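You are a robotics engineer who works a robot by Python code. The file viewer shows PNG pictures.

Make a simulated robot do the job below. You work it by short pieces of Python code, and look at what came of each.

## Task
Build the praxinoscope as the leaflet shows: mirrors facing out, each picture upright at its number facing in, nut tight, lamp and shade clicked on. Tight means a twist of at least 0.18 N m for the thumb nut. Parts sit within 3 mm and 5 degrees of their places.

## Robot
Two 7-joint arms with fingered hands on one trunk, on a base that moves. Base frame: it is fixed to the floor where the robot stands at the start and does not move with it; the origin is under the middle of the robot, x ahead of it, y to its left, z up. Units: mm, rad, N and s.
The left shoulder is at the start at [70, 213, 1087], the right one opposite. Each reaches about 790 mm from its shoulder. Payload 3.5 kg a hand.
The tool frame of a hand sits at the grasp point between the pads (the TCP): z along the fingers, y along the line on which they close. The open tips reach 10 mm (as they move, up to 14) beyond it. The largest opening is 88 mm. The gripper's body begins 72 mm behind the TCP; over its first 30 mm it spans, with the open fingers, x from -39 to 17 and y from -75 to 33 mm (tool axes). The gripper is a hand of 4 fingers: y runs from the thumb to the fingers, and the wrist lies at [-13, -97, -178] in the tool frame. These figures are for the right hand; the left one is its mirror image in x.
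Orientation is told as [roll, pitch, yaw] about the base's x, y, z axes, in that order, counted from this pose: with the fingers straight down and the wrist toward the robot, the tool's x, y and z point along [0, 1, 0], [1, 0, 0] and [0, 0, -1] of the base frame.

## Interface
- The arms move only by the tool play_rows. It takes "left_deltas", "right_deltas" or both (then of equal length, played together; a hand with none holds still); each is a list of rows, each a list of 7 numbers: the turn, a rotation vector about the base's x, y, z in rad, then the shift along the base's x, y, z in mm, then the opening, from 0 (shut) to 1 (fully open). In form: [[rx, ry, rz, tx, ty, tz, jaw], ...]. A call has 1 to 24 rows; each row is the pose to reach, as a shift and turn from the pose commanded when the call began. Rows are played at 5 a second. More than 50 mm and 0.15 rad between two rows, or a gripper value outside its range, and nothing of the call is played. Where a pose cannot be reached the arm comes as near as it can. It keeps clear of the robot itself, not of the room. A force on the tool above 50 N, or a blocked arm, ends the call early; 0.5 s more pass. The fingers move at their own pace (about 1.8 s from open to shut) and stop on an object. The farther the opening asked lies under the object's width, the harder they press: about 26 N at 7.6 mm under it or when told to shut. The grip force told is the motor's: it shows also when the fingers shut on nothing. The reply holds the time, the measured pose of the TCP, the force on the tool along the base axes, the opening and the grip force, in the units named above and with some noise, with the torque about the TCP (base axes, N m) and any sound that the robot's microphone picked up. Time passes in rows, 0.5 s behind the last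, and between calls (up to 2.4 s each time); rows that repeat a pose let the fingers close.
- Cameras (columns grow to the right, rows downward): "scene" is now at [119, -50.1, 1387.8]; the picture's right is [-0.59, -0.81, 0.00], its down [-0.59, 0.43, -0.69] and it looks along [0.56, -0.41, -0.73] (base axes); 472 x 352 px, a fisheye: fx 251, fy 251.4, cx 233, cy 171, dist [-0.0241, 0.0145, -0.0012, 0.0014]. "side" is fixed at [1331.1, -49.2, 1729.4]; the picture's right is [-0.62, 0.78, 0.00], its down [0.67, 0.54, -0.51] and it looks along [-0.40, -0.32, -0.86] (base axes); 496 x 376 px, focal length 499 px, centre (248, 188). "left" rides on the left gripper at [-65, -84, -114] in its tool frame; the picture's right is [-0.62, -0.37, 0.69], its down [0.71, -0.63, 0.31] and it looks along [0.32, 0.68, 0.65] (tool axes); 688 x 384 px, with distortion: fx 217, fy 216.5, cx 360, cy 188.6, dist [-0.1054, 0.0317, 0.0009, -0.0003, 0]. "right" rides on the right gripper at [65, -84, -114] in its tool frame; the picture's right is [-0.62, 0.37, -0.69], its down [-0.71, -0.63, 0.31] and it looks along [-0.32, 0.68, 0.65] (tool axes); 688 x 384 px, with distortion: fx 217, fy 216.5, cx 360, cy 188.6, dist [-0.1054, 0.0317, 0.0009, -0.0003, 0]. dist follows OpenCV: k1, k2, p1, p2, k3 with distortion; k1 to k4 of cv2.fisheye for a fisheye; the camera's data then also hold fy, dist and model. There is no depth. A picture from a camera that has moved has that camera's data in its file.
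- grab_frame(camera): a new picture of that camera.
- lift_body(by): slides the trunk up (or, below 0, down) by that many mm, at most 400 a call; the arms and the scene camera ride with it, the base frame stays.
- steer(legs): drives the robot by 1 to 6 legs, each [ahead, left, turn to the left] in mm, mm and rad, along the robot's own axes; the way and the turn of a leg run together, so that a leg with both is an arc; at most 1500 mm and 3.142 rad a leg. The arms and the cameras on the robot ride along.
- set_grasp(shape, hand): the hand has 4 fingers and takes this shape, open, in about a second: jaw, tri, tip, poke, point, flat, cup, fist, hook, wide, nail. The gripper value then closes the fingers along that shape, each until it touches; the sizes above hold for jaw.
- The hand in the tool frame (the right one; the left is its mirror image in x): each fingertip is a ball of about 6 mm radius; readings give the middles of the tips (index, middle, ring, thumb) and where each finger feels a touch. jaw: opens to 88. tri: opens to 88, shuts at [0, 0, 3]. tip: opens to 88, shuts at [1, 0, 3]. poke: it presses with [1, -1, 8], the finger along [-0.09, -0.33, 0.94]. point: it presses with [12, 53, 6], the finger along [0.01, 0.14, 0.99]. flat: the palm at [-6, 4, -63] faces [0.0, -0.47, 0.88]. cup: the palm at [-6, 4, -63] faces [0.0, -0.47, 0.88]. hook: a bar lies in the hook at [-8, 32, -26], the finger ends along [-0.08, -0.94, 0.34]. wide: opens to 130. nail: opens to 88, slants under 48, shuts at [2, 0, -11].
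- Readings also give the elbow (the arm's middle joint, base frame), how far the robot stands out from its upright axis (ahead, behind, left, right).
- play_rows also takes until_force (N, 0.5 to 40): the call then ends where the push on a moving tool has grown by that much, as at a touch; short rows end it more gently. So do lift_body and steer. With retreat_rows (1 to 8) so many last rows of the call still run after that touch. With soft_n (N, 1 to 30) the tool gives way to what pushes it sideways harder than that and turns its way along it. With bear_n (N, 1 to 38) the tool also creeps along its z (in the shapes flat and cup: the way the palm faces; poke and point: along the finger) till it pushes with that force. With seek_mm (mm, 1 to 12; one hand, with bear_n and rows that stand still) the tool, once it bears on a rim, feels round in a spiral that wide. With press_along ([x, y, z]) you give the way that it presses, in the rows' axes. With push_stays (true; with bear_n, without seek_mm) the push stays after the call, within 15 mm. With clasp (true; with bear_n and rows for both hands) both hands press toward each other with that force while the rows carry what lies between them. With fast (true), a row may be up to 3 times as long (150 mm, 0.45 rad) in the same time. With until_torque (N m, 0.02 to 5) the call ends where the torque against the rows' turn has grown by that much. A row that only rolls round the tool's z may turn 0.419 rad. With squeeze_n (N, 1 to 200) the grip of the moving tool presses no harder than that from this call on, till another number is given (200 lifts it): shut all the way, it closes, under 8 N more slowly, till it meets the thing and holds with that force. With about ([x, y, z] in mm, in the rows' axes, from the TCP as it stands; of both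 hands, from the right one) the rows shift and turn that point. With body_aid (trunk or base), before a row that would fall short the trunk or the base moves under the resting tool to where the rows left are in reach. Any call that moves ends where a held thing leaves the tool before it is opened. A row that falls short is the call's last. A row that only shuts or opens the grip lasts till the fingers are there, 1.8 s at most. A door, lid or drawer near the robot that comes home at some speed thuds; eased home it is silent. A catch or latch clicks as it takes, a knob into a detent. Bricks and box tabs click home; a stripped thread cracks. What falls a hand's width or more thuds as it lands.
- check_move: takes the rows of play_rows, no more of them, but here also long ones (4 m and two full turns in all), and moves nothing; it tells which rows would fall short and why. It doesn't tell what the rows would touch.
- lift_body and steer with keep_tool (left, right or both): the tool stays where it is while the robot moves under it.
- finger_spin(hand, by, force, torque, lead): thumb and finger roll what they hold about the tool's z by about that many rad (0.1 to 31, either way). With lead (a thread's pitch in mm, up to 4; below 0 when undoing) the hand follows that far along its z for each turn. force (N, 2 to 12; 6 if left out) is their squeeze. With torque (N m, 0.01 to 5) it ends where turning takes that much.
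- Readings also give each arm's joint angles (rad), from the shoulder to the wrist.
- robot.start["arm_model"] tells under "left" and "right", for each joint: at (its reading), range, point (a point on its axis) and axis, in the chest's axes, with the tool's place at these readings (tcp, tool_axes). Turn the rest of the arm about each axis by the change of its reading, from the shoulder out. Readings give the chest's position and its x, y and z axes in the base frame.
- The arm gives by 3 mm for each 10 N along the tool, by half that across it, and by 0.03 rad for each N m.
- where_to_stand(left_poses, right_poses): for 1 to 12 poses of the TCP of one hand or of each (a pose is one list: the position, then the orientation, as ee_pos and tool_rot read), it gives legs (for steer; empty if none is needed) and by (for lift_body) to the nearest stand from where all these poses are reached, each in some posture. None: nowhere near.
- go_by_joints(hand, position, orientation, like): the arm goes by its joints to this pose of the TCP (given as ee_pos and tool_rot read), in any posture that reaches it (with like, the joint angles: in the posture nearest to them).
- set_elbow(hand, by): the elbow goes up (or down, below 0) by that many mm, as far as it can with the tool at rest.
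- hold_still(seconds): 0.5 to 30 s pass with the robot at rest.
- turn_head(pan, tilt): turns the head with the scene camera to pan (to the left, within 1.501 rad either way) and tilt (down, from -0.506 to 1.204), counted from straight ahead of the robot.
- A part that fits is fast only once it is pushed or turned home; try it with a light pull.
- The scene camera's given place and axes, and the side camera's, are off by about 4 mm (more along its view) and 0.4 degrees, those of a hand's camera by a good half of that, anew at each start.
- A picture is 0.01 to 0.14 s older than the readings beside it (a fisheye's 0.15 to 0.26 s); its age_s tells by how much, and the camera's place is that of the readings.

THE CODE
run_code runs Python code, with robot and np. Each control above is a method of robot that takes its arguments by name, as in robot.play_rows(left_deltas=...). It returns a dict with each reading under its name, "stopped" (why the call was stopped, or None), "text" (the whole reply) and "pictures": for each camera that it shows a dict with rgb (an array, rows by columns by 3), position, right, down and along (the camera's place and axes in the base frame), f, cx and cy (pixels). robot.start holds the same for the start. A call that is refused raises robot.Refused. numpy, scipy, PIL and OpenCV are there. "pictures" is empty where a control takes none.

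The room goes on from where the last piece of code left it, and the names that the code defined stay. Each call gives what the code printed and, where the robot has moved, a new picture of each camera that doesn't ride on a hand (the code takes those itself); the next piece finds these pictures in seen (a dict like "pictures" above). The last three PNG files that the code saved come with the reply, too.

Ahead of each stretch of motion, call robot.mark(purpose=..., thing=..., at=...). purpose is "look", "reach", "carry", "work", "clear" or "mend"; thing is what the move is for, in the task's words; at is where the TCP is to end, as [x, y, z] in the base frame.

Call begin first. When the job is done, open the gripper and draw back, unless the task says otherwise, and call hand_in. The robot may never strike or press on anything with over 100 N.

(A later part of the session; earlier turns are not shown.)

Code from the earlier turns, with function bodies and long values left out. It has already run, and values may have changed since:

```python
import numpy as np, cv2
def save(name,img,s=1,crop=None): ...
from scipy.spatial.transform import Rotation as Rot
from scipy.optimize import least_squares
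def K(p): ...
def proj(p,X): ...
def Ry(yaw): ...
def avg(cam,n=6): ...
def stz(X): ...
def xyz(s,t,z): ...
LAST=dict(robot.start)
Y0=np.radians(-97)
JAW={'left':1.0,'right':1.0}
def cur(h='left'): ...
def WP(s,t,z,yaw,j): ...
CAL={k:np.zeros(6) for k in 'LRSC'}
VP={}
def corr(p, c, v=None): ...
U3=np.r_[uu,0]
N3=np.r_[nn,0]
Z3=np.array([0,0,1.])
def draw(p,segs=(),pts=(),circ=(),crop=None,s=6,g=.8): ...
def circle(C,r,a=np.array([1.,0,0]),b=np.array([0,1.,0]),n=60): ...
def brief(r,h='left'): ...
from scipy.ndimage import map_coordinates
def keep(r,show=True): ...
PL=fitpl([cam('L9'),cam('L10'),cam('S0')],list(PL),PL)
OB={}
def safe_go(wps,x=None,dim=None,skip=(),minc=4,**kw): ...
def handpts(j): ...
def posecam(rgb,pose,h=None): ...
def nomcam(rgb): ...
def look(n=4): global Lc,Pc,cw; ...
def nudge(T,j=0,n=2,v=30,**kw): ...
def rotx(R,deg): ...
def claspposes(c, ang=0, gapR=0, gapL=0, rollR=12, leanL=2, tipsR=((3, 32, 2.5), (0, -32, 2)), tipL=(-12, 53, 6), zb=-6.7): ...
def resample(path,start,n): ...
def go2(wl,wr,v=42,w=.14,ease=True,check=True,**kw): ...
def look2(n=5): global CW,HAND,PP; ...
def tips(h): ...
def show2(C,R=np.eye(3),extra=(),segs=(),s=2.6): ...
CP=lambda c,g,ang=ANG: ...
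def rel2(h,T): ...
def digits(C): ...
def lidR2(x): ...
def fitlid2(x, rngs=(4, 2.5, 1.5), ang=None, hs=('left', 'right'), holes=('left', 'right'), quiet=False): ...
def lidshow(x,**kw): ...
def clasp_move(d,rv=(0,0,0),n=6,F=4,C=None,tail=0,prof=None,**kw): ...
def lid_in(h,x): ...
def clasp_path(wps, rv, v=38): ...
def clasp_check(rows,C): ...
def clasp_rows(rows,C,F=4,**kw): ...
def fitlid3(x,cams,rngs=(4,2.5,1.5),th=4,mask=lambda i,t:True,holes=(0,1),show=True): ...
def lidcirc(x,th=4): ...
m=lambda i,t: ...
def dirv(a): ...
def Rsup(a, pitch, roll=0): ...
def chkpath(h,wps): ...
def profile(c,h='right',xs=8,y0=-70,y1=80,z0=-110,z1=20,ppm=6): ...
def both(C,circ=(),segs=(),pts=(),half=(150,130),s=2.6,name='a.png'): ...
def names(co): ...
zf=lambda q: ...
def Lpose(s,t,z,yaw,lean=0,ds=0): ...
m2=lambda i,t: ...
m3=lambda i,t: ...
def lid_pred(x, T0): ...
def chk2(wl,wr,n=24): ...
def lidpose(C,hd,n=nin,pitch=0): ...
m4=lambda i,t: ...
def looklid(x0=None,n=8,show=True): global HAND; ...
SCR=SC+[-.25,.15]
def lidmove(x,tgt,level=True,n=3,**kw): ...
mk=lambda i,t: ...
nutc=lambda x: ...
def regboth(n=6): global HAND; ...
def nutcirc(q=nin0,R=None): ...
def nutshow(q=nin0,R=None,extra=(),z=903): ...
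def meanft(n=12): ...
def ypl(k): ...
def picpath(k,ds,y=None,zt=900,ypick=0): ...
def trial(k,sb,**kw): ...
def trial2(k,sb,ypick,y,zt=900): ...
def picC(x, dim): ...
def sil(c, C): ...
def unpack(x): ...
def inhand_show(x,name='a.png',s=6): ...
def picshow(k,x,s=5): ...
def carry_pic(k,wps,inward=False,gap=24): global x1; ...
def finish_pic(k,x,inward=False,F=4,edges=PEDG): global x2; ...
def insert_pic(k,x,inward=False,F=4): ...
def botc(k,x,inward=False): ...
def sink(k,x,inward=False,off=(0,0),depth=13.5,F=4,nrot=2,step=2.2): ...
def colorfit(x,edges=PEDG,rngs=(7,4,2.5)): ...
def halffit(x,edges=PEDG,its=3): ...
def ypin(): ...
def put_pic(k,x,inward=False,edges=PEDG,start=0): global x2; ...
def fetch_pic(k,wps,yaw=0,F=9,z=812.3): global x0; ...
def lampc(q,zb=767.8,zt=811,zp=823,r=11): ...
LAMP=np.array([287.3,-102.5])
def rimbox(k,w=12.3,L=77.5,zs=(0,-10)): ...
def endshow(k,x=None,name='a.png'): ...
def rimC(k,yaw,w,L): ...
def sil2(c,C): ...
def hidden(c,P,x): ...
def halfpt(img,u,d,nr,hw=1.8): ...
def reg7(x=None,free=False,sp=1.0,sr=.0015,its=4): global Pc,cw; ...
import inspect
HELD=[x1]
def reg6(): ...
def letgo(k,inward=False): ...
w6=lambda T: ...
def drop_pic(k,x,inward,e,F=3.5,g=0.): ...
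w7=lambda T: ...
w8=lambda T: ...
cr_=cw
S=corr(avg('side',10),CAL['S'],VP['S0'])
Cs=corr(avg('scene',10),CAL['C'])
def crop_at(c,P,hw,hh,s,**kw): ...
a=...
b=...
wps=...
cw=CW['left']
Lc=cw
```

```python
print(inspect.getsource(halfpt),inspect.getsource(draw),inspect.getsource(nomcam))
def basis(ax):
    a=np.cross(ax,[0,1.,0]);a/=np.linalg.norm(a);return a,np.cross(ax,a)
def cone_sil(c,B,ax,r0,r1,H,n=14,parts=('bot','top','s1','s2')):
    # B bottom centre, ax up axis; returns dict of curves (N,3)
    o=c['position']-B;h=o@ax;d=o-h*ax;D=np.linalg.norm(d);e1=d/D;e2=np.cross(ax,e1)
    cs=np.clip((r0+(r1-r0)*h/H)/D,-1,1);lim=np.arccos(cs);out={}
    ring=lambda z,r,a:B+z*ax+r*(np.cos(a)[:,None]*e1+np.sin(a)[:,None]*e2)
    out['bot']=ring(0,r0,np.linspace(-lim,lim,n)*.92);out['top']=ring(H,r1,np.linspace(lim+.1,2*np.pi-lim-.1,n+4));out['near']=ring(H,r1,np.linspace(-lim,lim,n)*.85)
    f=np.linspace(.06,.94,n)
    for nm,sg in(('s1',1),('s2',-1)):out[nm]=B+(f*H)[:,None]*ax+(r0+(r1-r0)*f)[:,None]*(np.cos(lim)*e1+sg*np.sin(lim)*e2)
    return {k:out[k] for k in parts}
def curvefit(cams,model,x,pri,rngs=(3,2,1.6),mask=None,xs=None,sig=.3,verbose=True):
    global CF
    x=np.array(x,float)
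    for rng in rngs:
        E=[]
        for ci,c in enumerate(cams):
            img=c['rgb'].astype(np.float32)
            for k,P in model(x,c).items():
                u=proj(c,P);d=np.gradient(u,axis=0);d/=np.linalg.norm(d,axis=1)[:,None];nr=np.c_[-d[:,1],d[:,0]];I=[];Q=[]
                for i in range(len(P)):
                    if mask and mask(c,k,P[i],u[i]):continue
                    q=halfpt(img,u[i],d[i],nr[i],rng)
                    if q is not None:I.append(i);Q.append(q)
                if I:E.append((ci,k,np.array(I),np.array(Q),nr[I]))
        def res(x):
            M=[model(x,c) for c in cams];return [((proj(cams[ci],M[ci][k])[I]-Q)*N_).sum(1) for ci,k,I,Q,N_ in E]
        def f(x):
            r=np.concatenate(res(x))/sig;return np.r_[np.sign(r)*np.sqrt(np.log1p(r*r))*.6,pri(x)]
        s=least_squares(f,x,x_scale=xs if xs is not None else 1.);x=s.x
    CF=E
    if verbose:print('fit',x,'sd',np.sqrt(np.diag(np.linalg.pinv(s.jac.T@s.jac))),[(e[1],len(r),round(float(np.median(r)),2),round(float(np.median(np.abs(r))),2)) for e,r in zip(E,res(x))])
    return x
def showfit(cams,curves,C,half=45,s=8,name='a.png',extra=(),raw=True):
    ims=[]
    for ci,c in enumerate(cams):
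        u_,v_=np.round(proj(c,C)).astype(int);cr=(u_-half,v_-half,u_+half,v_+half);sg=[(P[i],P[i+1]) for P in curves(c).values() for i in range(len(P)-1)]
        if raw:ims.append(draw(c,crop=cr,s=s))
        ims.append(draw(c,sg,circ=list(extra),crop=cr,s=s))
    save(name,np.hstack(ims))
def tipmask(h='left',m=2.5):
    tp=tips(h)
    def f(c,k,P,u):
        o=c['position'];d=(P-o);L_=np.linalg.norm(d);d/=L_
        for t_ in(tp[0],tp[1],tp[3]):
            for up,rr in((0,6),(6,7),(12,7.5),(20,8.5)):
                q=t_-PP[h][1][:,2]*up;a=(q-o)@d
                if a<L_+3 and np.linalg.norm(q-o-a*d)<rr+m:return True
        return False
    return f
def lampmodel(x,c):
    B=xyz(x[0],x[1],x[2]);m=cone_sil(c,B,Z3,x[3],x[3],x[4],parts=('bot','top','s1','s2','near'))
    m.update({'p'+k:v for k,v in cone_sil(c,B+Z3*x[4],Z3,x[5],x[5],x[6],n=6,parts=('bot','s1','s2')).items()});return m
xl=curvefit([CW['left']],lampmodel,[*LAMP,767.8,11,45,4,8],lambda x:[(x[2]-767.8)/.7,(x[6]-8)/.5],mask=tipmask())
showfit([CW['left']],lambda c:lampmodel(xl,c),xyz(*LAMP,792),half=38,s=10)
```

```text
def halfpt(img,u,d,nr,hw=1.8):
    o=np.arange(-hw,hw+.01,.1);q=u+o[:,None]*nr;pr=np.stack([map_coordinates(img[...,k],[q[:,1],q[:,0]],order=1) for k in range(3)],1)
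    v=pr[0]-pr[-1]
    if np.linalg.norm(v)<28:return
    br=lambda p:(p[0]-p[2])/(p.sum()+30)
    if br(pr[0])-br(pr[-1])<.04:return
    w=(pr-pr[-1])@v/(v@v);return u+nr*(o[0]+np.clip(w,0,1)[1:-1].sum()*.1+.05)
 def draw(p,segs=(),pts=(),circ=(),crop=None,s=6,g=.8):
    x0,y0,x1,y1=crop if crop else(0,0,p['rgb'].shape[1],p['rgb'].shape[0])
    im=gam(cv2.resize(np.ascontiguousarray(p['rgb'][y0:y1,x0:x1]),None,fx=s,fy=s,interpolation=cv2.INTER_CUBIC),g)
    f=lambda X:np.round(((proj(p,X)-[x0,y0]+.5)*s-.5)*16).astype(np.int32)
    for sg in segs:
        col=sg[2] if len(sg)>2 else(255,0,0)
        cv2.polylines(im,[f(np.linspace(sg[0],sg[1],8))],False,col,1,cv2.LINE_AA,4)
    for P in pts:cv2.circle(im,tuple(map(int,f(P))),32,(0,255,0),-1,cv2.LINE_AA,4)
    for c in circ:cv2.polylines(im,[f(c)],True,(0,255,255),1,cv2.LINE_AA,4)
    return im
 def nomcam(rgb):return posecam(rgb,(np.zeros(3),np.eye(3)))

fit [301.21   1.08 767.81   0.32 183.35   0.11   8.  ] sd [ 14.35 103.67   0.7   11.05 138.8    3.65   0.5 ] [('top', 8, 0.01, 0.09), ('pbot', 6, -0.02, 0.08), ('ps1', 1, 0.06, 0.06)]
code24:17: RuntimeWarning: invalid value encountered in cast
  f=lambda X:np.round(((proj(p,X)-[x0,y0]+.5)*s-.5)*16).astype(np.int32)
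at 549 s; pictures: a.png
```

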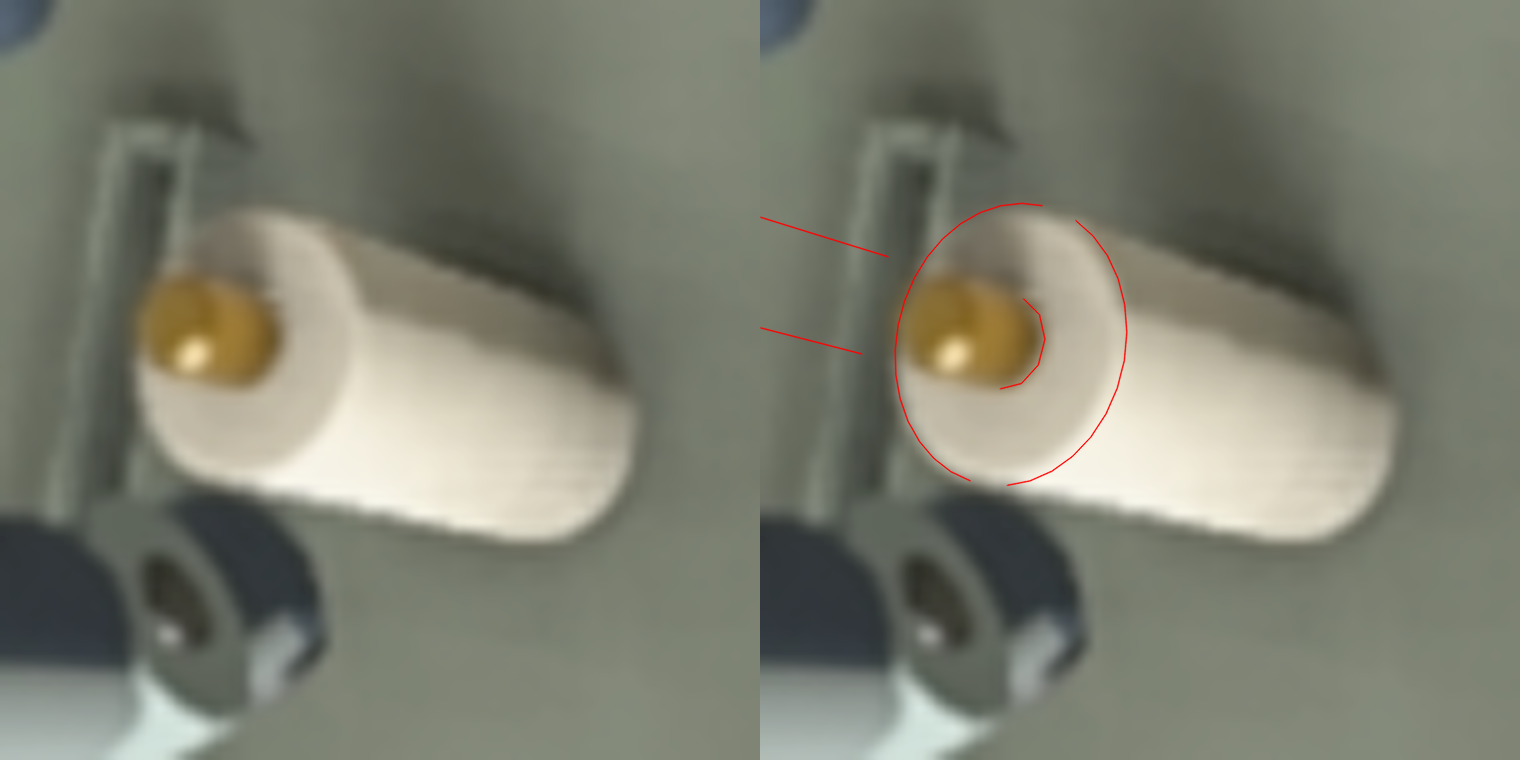

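```python
def edgept(img,u,d,nr,hw=1.8,thr=18):
    o=np.arange(-hw,hw+.01,.1);pr=0
    for j in(-.7,0,.7):
        q=u+o[:,None]*nr+j*d;pr=pr+np.stack([map_coordinates(img[...,k],[q[:,1],q[:,0]],order=1) for k in range(3)],1)/3
    v=pr[0]-pr[-1]
    if np.linalg.norm(v)<thr:return
    w=(pr-pr[-1])@v/(v@v);return u+nr*(o[0]+np.clip(w,0,1)[1:-1].sum()*.1+.05)
src=inspect.getsource(curvefit).replace('halfpt(','edgept(');exec(src)
xl=curvefit([CW['left']],lampmodel,[*LAMP,767.8,11,45,4,8],lambda x:[(x[2]-767.8)/.7,(x[6]-8)/.5],mask=tipmask())
showfit([CW['left']],lambda c:lampmodel(xl,c),xyz(*LAMP,792),half=38,s=10)
```

```text
fit [ 287.06 -101.79  767.8    10.98   46.11    3.85    8.  ] sd [0.09 0.48 0.7  0.1  0.47 0.12 0.5 ] [('bot', 12, -0.02, 0.1), ('top', 11, 0.08, 0.09), ('s1', 14, -0.13, 0.17), ('s2', 10, 0.08, 0.08), ('near', 11, 0.44, 0.44), ('pbot', 6, -0.05, 0.12), ('ps1', 6, 0.08, 0.08), ('ps2', 6, 0.14, 0.41)]
at 549 s; pictures: a.png
```

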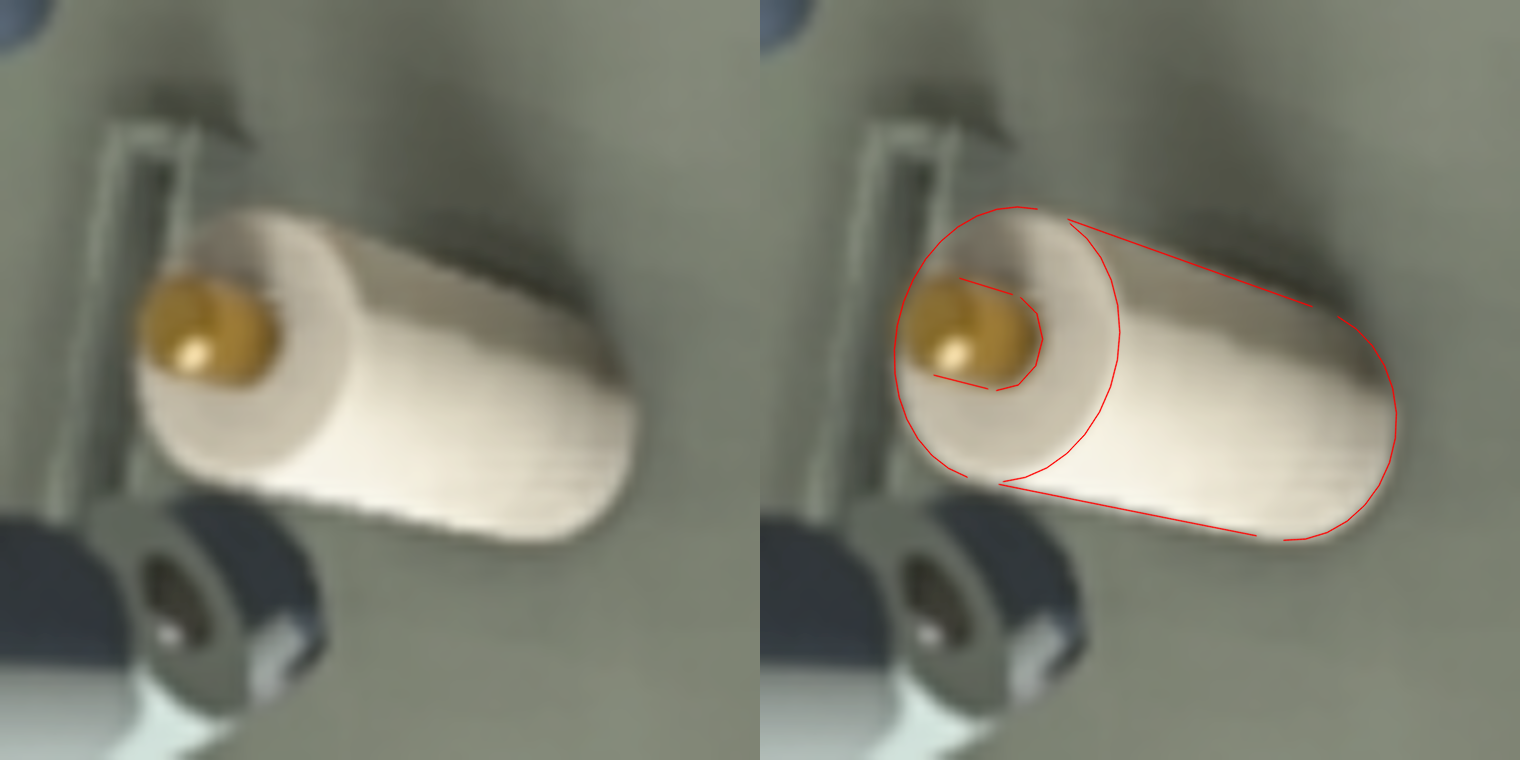

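```python
LAMP=(float(xl[0]),float(xl[1]));CL_hover=CW['left']
R_=Ry(Y0+np.radians(-45));G=(xyz(*LAMP,805)-R_@np.array([0,.25,0]),R_)
HAND='left';Pc=PP['left']
nudge(G,j=.38,v=20,until_force=4);look(5)
xg=curvefit([cw],lampmodel,xl,lambda x:[(x[2]-767.8)/.7,(x[3]-11)/.05,(x[4]-46)/.2,(x[5]-3.9)/.05,(x[6]-8)/.5],mask=(PP.__setitem__('left',Pc) or tipmask()))
q=Pc[1].T@(xyz(xg[0],xg[1],802)-Pc[0]);print('lamp axis in tool',q)
showfit([cw],lambda c:lampmodel(xg,c),xyz(*LAMP,792),half=48,s=8)
```

```text
t=550.7 stz=[ 286.68 -103.74  804.5 ] rp=(-1,2) yaw=-44.7 F=[-0.1, -0.3, 0.8] T=[-0.01, -0.03, 0.0] w=30.3 g=0.0 zc=1147.7
pose stz=[ 286.87 -103.5   804.47] rp=(-1,2) yaw=-44.8
fit [ 286.84 -103.08  767.72   11.     45.97    3.89    8.  ] sd [0.09 0.41 0.49 0.05 0.18 0.04 0.5 ] [('bot', 11, 0.02, 0.07), ('top', 14, 0.04, 0.21), ('s1', 13, -0.06, 0.06), ('near', 6, 0.05, 0.34), ('pbot', 6, 0.02, 0.08), ('ps1', 6, 0.06, 0.06), ('ps2', 6, -0.07, 0.17)]
lamp axis in tool [-0.31 -0.27  2.47]
at 551 s; pictures: scene, side, a.png
```

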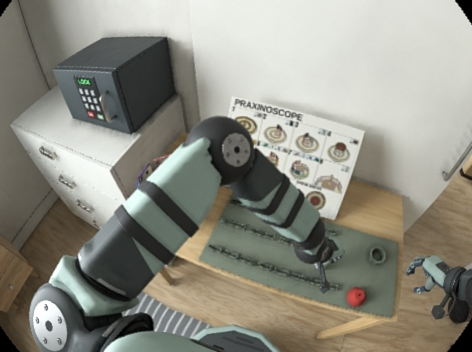

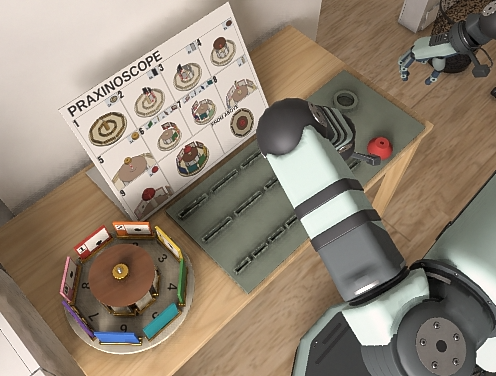

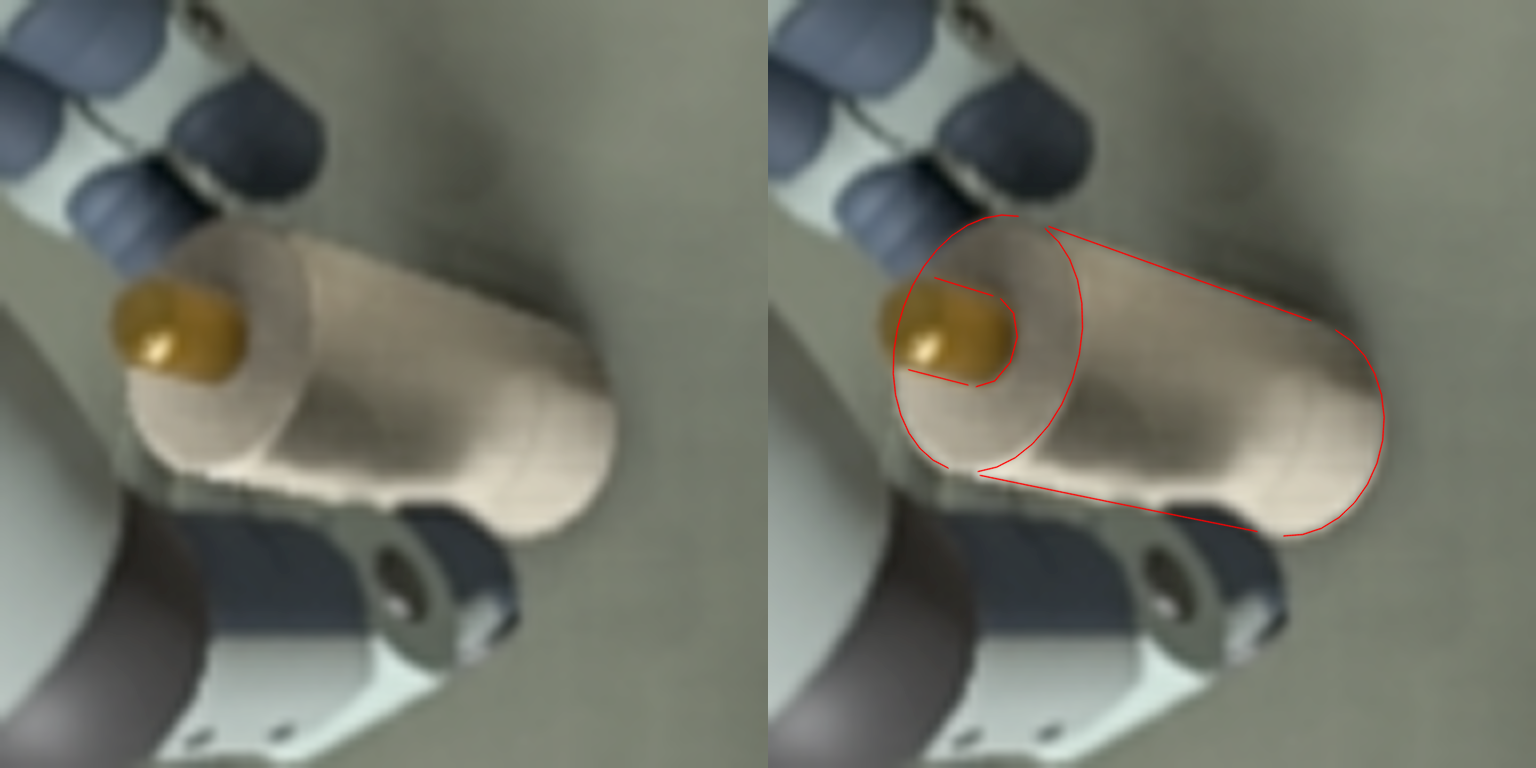

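```python
r=keep(robot.play_rows(left_deltas=[[0,0,0,0,0,0,.28],[0,0,0,0,0,0,0.]],squeeze_n=16),False);JAW['left']=0;brief(r);print(r['left_fingertips'])
look(8);PP['left']=Pc;ZBL=Pc[0][2]-767.8
def held_lamp(x,P=None):
    P=P or Pc;dn=Rot.from_rotvec([x[3],x[4],0]).as_matrix()[:,2]
    return P[0]+P[1]@np.array(x[:3]),-(P[1]@dn)
def hlmodel(x,c):
    B,ax=held_lamp(x);m=cone_sil(c,B,ax,11,11,46,n=18,parts=('bot','top','s1','s2','near'))
    m.update({'p'+k:v for k,v in cone_sil(c,B+ax*46,ax,3.9,3.9,8,n=6,parts=('bot','s1','s2')).items()});return m
def hlpri(x):
    dn=Rot.from_rotvec([x[3],x[4],0]).as_matrix()[:,2];g=np.array(x[:3])-dn*(x[2]-3)/dn[2];tp=np.array(LAST['left_fingertips'])
    return [(x[2]-ZBL)/.8,x[3]/.1,x[4]/.1,(g[0]-(tp[0,0]+tp[1,0])/2)/1.,(g[1]-(tp[3,1]+17+tp[:2,1].mean()-15.5)/2)/1.]
hl=curvefit([cw],hlmodel,[0,0,ZBL,0,0],hlpri,mask=tipmask(),xs=[1,1,1,.03,.03]);print(np.degrees(hl[3:]))
showfit([cw],lambda c:hlmodel(hl,c),Pc[0]-12*Z3,half=48,s=8)
OB.pop('lamp');OB.pop('lpin')
```

```text
t=552.6 stz=[ 286.65 -103.54  804.8 ] rp=(-2,2) yaw=-44.7 F=[0.0, -0.4, 0.0] T=[0.02, 0.01, -0.01] w=16.6 g=16.1 zc=1147.7
   > left_mean force: [0.04, 0.0, 0.2]
   > left_touch: [[-5.1, 10.7, 2.8], [6.6, 11.1, 2.8], -, [-0.1, -9.9, 1.9]]
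   > right_mean force: [-0.24, -0.1, 0.01]
[[-7.4, 14.0, 2.3], [8.1, 13.8, 2.7], [20.1, -6.6, -51.7], [-1.2, -12.5, 2.2]]
pose stz=[ 286.81 -103.3   804.71] rp=(-2,2) yaw=-44.8
fit [ 0.52  0.8  36.83  0.02  0.01] sd [0.26 0.34 0.64 0.01 0.01] [('bot', 16, -0.02, 0.1), ('s1', 14, -0.05, 0.05), ('s2', 2, 0.01, 0.12), ('near', 7, -0.06, 0.17), ('ps1', 6, 0.08, 0.1)]
[0.91 0.35]
at 553 s; pictures: scene, side, a.png
```

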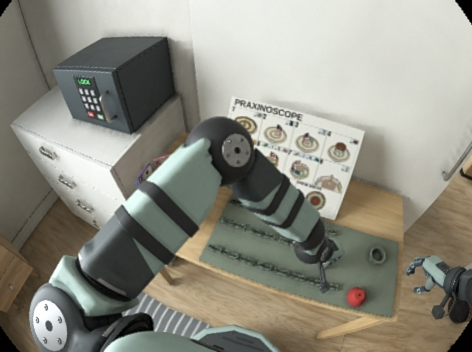

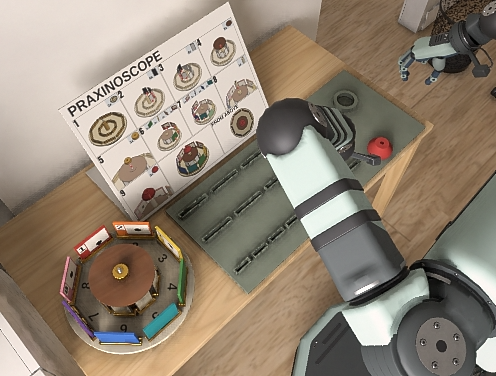

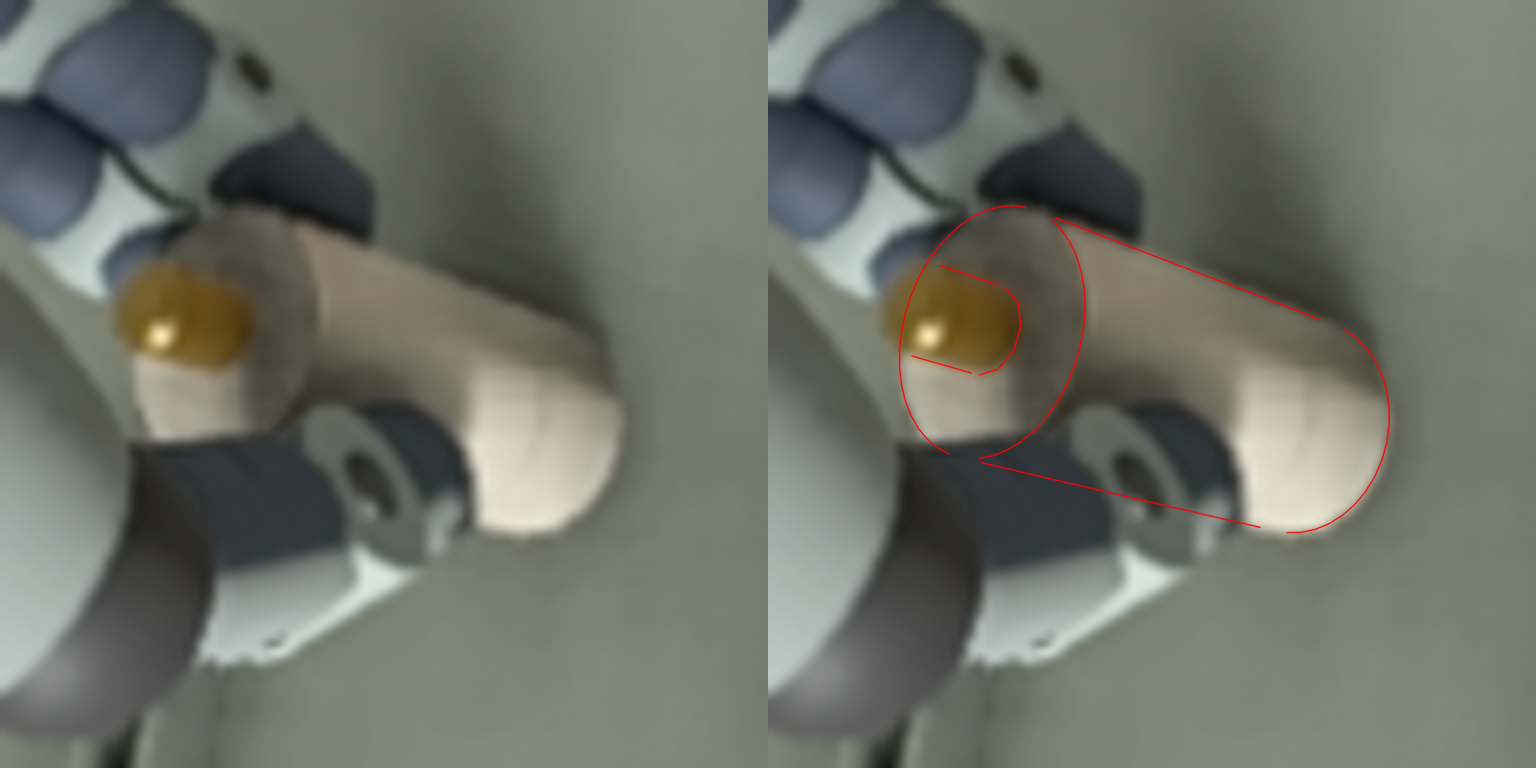

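```python
def lamp_target(x,gap,yaw=-45,ax_to=Z3,C=None):
    R0_=Ry(Y0+np.radians(yaw));dn=R0_@Rot.from_rotvec([x[3],x[4],0]).as_matrix()[:,2]
    rv=np.cross(dn,-ax_to);R=Rot.from_rotvec(rv).as_matrix()@R0_
    C=xyz(*SCR,896.3) if C is None else C
    return C+gap*Z3-R@np.array(x[:3]),R
T=lamp_target(hl,24);p,R=cur('left')
wps=[(p+25*Z3,R,0.),WP(340,-110,880,-45,0),WP(560,-138,945,-45,0),WP(735,-160,968,-45,0),(*T,0.)]
print(chkpath('left',wps))
robot.mark(purpose='carry',thing='lamp',at=list(map(float,lamp_target(hl,-13.5)[0])))
safe_go(wps)
look(10);PP['left']=Pc;HELD[0]=None
hl=curvefit([cw],hlmodel,hl,hlpri,mask=tipmask(),xs=[1,1,1,.03,.03]);print(np.degrees(hl[3:]))
lidc=lambda:[circle(xyz(*SCR,870.4),60,U3,N3),circle(xyz(*SCR,882.8),14,U3,N3),circle(xyz(*SCR,896.3),3,U3,N3),circle(xyz(*SCR,882.8),3,U3,N3)]
showfit([cw],lambda c:hlmodel(hl,c),xyz(*SCR,905),half=85,s=4.6,extra=lidc())
```

```text
(13, 'every row is in reach\nleft fingertips at the last pose, as now bent (base frame): [[1209.0, -429.0, 955.0], [1219.0, -440.0, 955.0], [1243.0, -439.0, 1008.0], [1234.0, -417.0, 955.0]]')
clearance [('screw', 51.1), ('nut', 65.0), ('lid', 77.5), ('lid2', 77.5)]
t=556.2 stz=[ 792.67 -163.82  957.4 ] rp=(2,-14) yaw=-45.4 F=[-0.5, -0.7, -1.6] T=[-0.01, 0.01, -0.04] w=15.9 g=16.1 zc=1146.0
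   > left_touch: [[-5.2, 10.3, 3.2], [5.9, 11.5, 2.8], -, [0.2, -9.1, 1.4]]
pose stz=[ 792.09 -163.57  956.54] rp=(1,-13) yaw=-45.4
fit [ 1.29  0.41 36.43  0.03 -0.  ] sd [0.25 0.33 0.63 0.01 0.  ] [('bot', 18, 0.03, 0.06), ('s1', 11, -0.09, 0.13), ('s2', 2, 0.1, 0.1), ('near', 6, -0.01, 0.06), ('pbot', 2, -0.01, 0.04), ('ps1', 3, -0.04, 0.1)]
[ 1.53 -0.11]
at 556 s; pictures: scene, side, a.png
```

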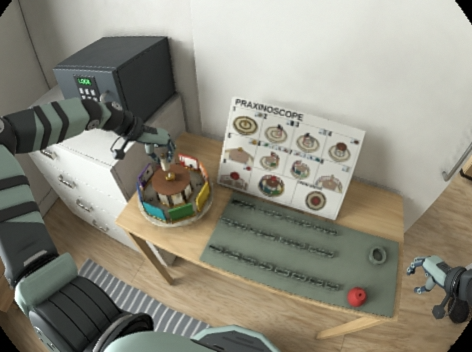

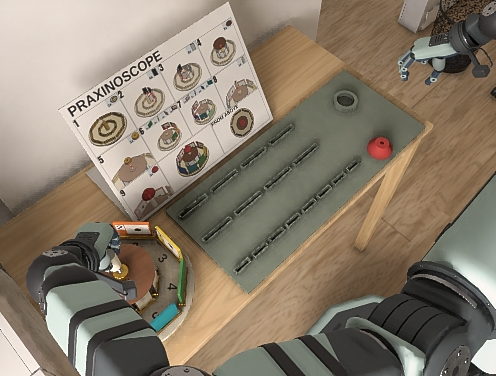

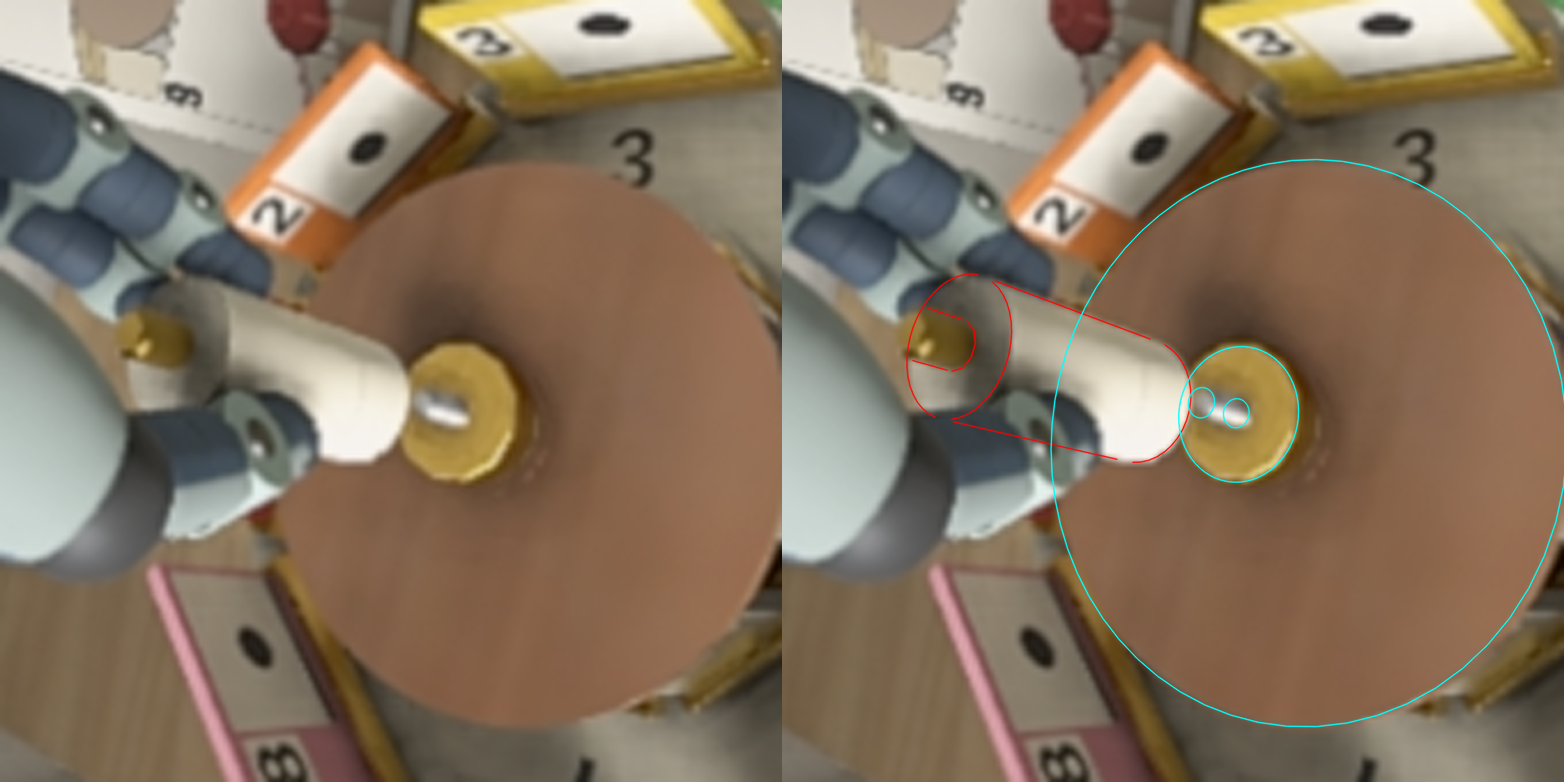

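```python
print(OB['lid'][2],stz(OB['lid'][0]),OB['nut'][2],stz(OB['nut'][0]))
def in_sil(c,P,B,ax,r0,r1,H,m=1.5):
    o=c['position'];Q=P+(o-P)*np.linspace(.004,.7,160)[:,None];h=(Q-B)@ax;rr=np.linalg.norm(Q-B-h[:,None]*ax,axis=1)
    return ((h>-m)&(h<H+m)&(rr<r0+(r1-r0)*np.clip(h/H,0,1)+m)).any()
LT=4.;RL=60.;RN=13.8
def topmodel(x,c):
    # x: shift of the toy (s,t,z), lid offset (2), lid r, nut r
    A=lambda z:xyz(SCR[0]+x[0],SCR[1]+x[1],z+x[2])
    m={'l'+k:v for k,v in cone_sil(c,A(870.4-LT)+x[3]*U3+x[4]*N3,Z3,x[5],x[5],LT,n=30,parts=('bot','top')).items()}
    m.update({'n'+k:v for k,v in cone_sil(c,A(870.4),Z3,x[6],x[6],12.4,n=14,parts=('top',)).items()})
    m.update({'s'+k:v for k,v in cone_sil(c,A(882.8),Z3,3,3,13.5,n=5,parts=('bot','s1','s2')).items()})
    return m
def topmask(c,k,P,u):
    B,ax=held_lamp(hl)
    if not(3<u[0]<684 and 3<u[1]<380):return True
    return in_sil(c,P,B,ax,11,11,54,2) or tipmask(m=4)(c,k,P,u) or any(np.linalg.norm(np.cross(Pc[0]+Pc[1]@np.array(a)-P,(c['position']-P)/np.linalg.norm(c['position']-P)))<b+3 for a,b in handpts(.2)[6:9])
toppri=lambda x:[x[0]/3,x[1]/3,x[2]/1.,x[3]/.5,x[4]/.5,(x[5]-RL)/.2,(x[6]-RN)/.3]
xt=curvefit([cw],topmodel,[0,0,0,0,0,RL,RN],toppri,mask=topmask)
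showfit([cw],lambda c:topmodel(xt,c),xyz(*SCR,875),half=75,s=10,raw=False)
P_=Pc;c_=cw;reg7(None);print('reg7 says toy shift',stz(P_[0])-stz(Pc[0]));Pc=P_;cw=c_
```

```text
[55.  55.   2.5] [ 789.4 -167.5  868. ] [14. 14.  6.] [ 789.4 -167.5  877. ]
fit [-0.36 -0.14 -0.24  0.54  0.34 59.94 14.06] sd [0.15 0.43 0.59 0.18 0.29 0.17 0.18] [('lbot', 27, 0.0, 0.26), ('ltop', 25, 0.04, 0.1), ('ntop', 10, -0.14, 0.18), ('sbot', 5, 0.16, 0.22), ('ss1', 5, 0.12, 0.12), ('ss2', 4, -0.24, 0.24)]
reg7 [ 0.24 -1.15 -0.64] [-0.24 -0.    0.  ] yaw -0.61 [11.65 76.39] 115 med 0.15 stz=[ 792.46 -164.68  955.89] rp=(2,-13) yaw=-45.4
reg7 says toy shift [-0.38  1.11  0.64]
at 556 s; pictures: a.png
```

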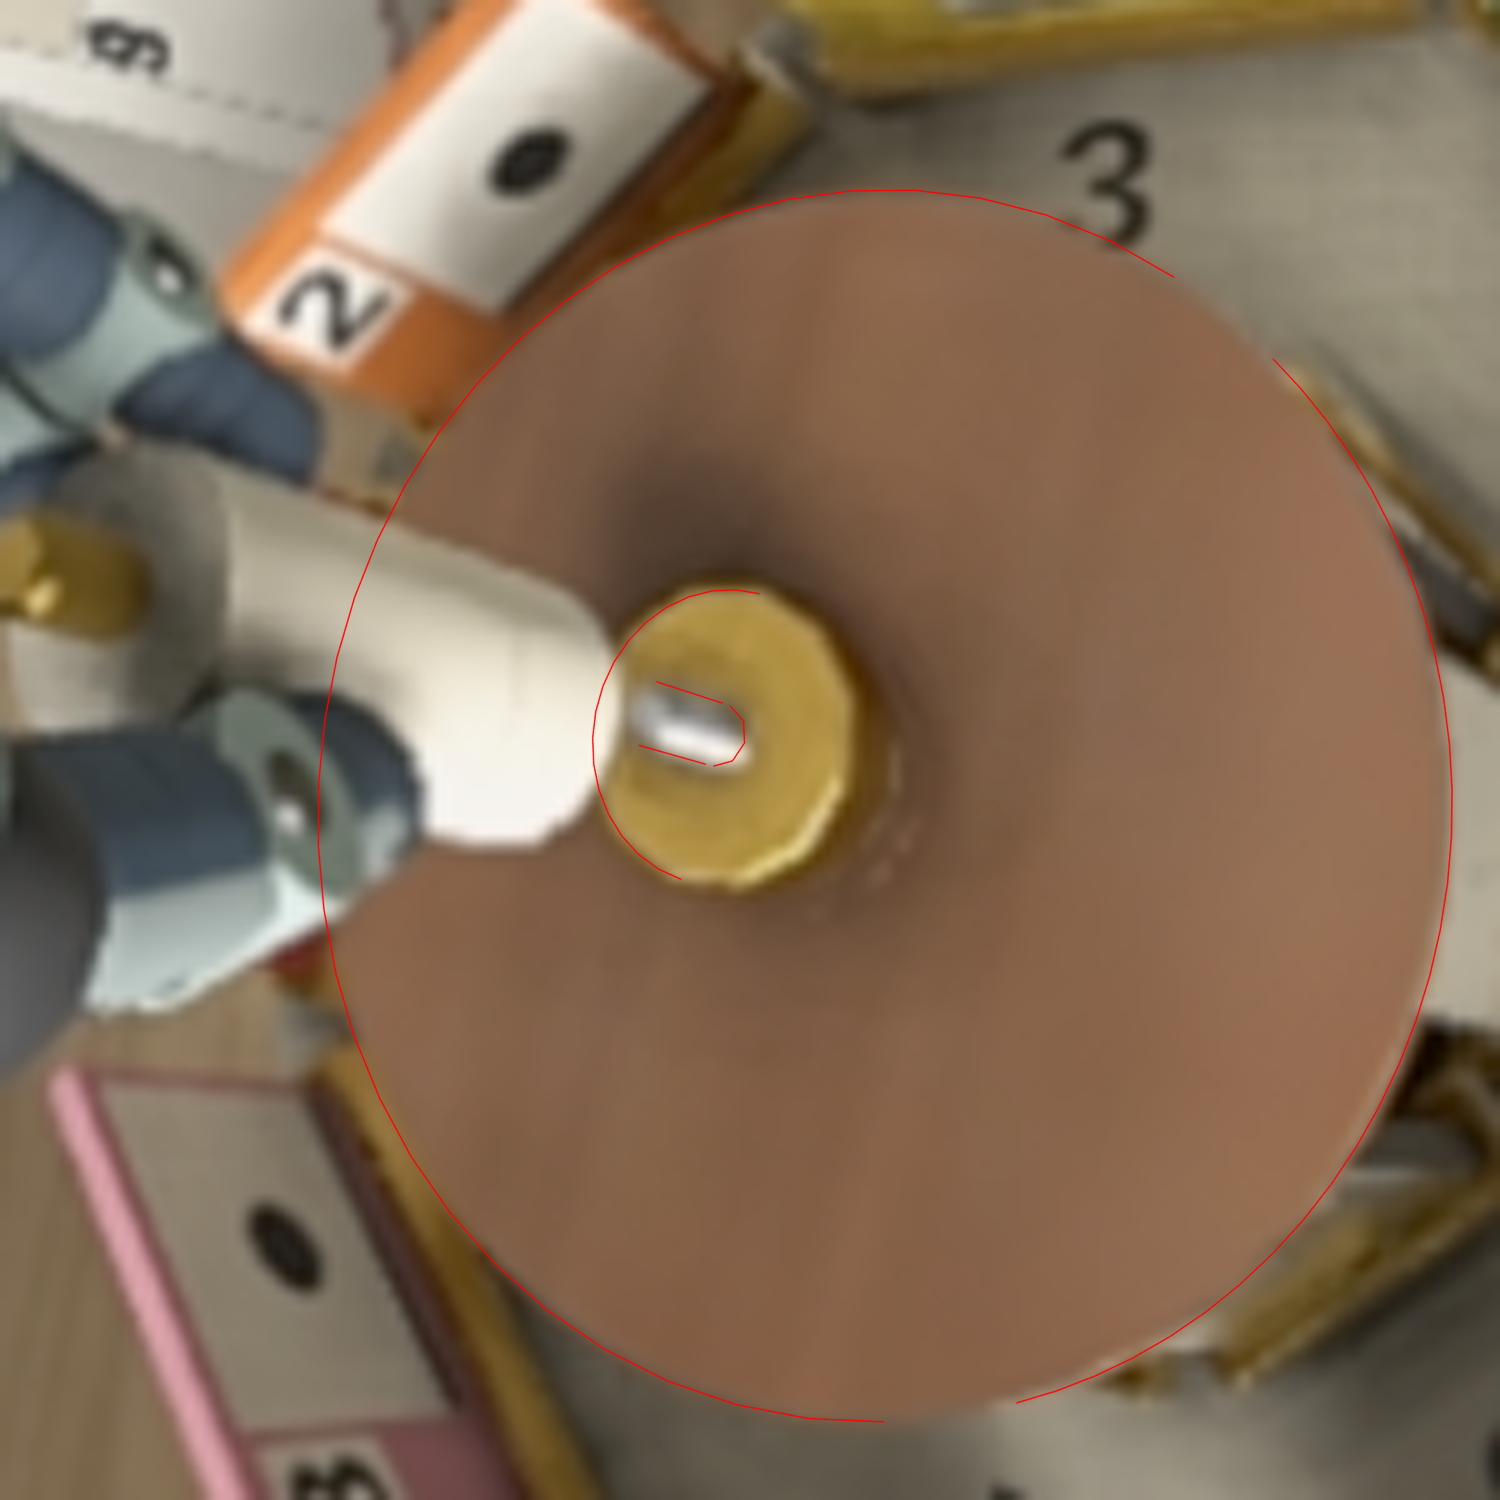

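```python
def regtop(maskf=None,use7=True):
    global Pc,cw
    PP['left']=Pc
    x=curvefit([cw],topmodel,[0,0,0,.5,.3,RL,14.],lambda x:[x[0]/3,x[1]/3,x[2]/1.,(x[3]-.5)/.1,(x[4]-.3)/.15,(x[5]-RL)/.1,(x[6]-14)/.15],mask=maskf or topmask,verbose=False)
    d=x[:3].copy();P_=Pc;c_=cw
    if use7:
        y0=PL['yaw'];reg7(None);d7=stz(P_[0])-stz(Pc[0]);print('lid',d,'rims',d7);d=.6*d+.4*d7
    Pc=(P_[0]-(d[0]*U3+d[1]*N3+d[2]*Z3),P_[1]);cw=posecam(Lc['rgb'],Pc);PP['left']=Pc
def lampstat(x,C=None):
    B,ax=held_lamp(x);e=stz(B)-[*SCR,896.3];t_=np.degrees([ax@U3,ax@N3]);print('foot - screw top',e,'lean s,t',t_);return e,t_
look(8);regtop();lampstat(hl)
T=lamp_target(hl,6);nudge(T,v=9);look(10);regtop()
hl=curvefit([cw],hlmodel,hl,hlpri,mask=tipmask(),xs=[1,1,1,.03,.03]);e,t_=lampstat(hl)
showfit([cw],lambda c:hlmodel(hl,c),xyz(*SCR,905),half=55,s=7,extra=lidc())
```

```text
pose stz=[ 792.09 -163.57  956.54] rp=(1,-13) yaw=-45.4
reg7 [ 0.17 -1.12 -0.77] [-0.28 -0.04  0.02] yaw -0.79 [11.63 76.34] 120 med 0.16 stz=[ 792.39 -164.66  955.77] rp=(2,-13) yaw=-45.4
lid [-0.36 -0.21 -0.36] rims [-0.31  1.09  0.77]
foot - screw top [ 3.58  1.89 23.73] lean s,t [-0.53 -0.57]
t=557.3 stz=[ 787.36 -166.49  938.8 ] rp=(-1,-34) yaw=-44.9 F=[0.2, -0.2, 0.7] T=[0.06, 0.0, 0.05] w=15.5 g=15.7 zc=1146.0
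   > left_touch: [[-5.3, 10.3, 3.5], [6.2, 11.5, 2.7], -, [1.1, -10.1, 1.4]]
pose stz=[ 788.43 -166.68  939.36] rp=(-0,-33) yaw=-44.9
reg7 [ 1.01 -0.58 -0.88] [-0.08 -0.27 -0.01] yaw -0.44 [11.68 76.4 ] 106 med 0.12 stz=[ 789.51 -167.13  938.48] rp=(0,-33) yaw=-44.9
lid [-0.79 -1.04 -0.37] rims [-1.07  0.45  0.88]
fit [ 1.04  0.53 36.44  0.02 -0.  ] sd [0.25 0.33 0.62 0.01 0.  ] [('bot', 18, -0.01, 0.06), ('s1', 12, -0.12, 0.12), ('s2', 2, 0.04, 0.04), ('near', 7, -0.07, 0.4), ('pbot', 2, 0.06, 0.1), ('ps1', 5, 0.04, 0.04)]
foot - screw top [-0.3  -0.85  6.53] lean s,t [0.78 0.62]
at 557 s; pictures: scene, side, a.png
```

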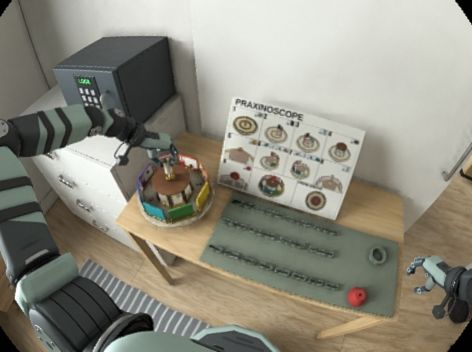

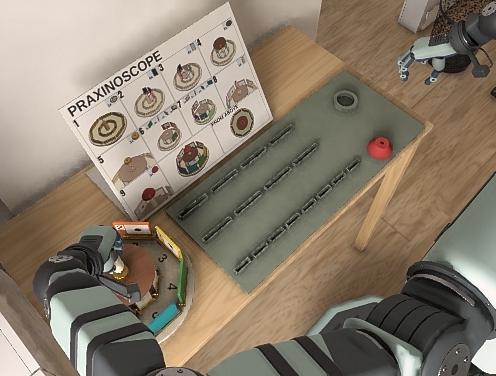

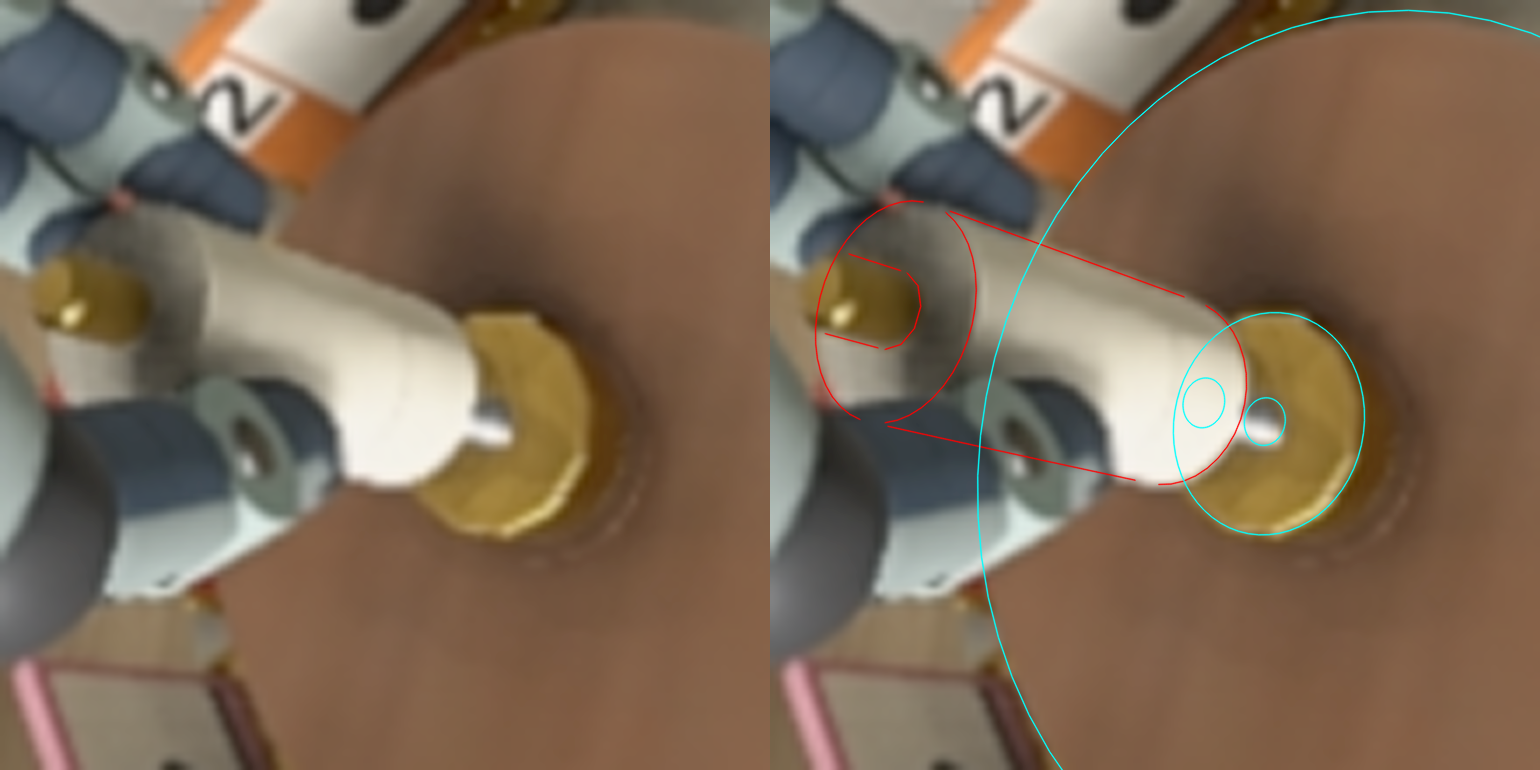

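```python
T=lamp_target(hl,1.8);dp=T[0]-Pc[0];dp[:2]*=.65;dr=Rot.from_matrix(T[1]@Pc[1].T).as_rotvec()*.65
nudge((Pc[0]+dp,Rot.from_rotvec(dr).as_matrix()@Pc[1]),v=9);look(10);regtop()
hl=curvefit([cw],hlmodel,hl,hlpri,mask=tipmask(),xs=[1,1,1,.03,.03]);e,t_=lampstat(hl)
if np.linalg.norm(e[:2])<1.0:
    rows=[[0,0,0,0,0,-1.8*(i+1),0.] for i in range(11)]
    r=keep(robot.play_rows(left_deltas=rows,until_force=4),False);brief(r);look(10);regtop()
    hl2=curvefit([cw],hlmodel,hl,hlpri,mask=tipmask(),xs=[1,1,1,.03,.03]);e,t_=lampstat(hl2)
showfit([cw],lambda c:hlmodel(hl,c),xyz(*SCR,905),half=55,s=7,extra=lidc())
```

```text
t=558.0 stz=[ 787.9  -166.82  934.8 ] rp=(4,-20) yaw=-44.9 F=[-0.1, 0.3, 0.0] T=[-0.02, 0.02, 0.01] w=15.5 g=16.0 zc=1146.0
   > left_touch: [[-5.2, 9.8, 2.6], [6.4, 10.8, 2.3], -, [0.9, -9.5, 1.8]]
pose stz=[ 787.86 -166.05  934.4 ] rp=(3,-20) yaw=-44.9
reg7 [ 0.35 -1.19 -0.58] [-0.24 -0.07  0.  ] yaw -0.63 [11.71 76.37] 106 med 0.14 stz=[ 788.35 -167.19  933.81] rp=(4,-20) yaw=-44.9
lid [-0.55 -0.33 -0.87] rims [-0.49  1.14  0.58]
fit [ 0.97  0.5  36.44  0.02 -0.  ] sd [0.25 0.33 0.63 0.01 0.01] [('bot', 18, 0.0, 0.05), ('s1', 12, -0.1, 0.1), ('s2', 2, 0.08, 0.08), ('near', 7, -0.08, 0.29), ('pbot', 2, 0.05, 0.12), ('ps1', 5, 0.06, 0.06)]
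foot - screw top [-0.86 -0.6   1.96] lean s,t [0.19 0.17]
at 558 s; pictures: scene, side, a.png
```

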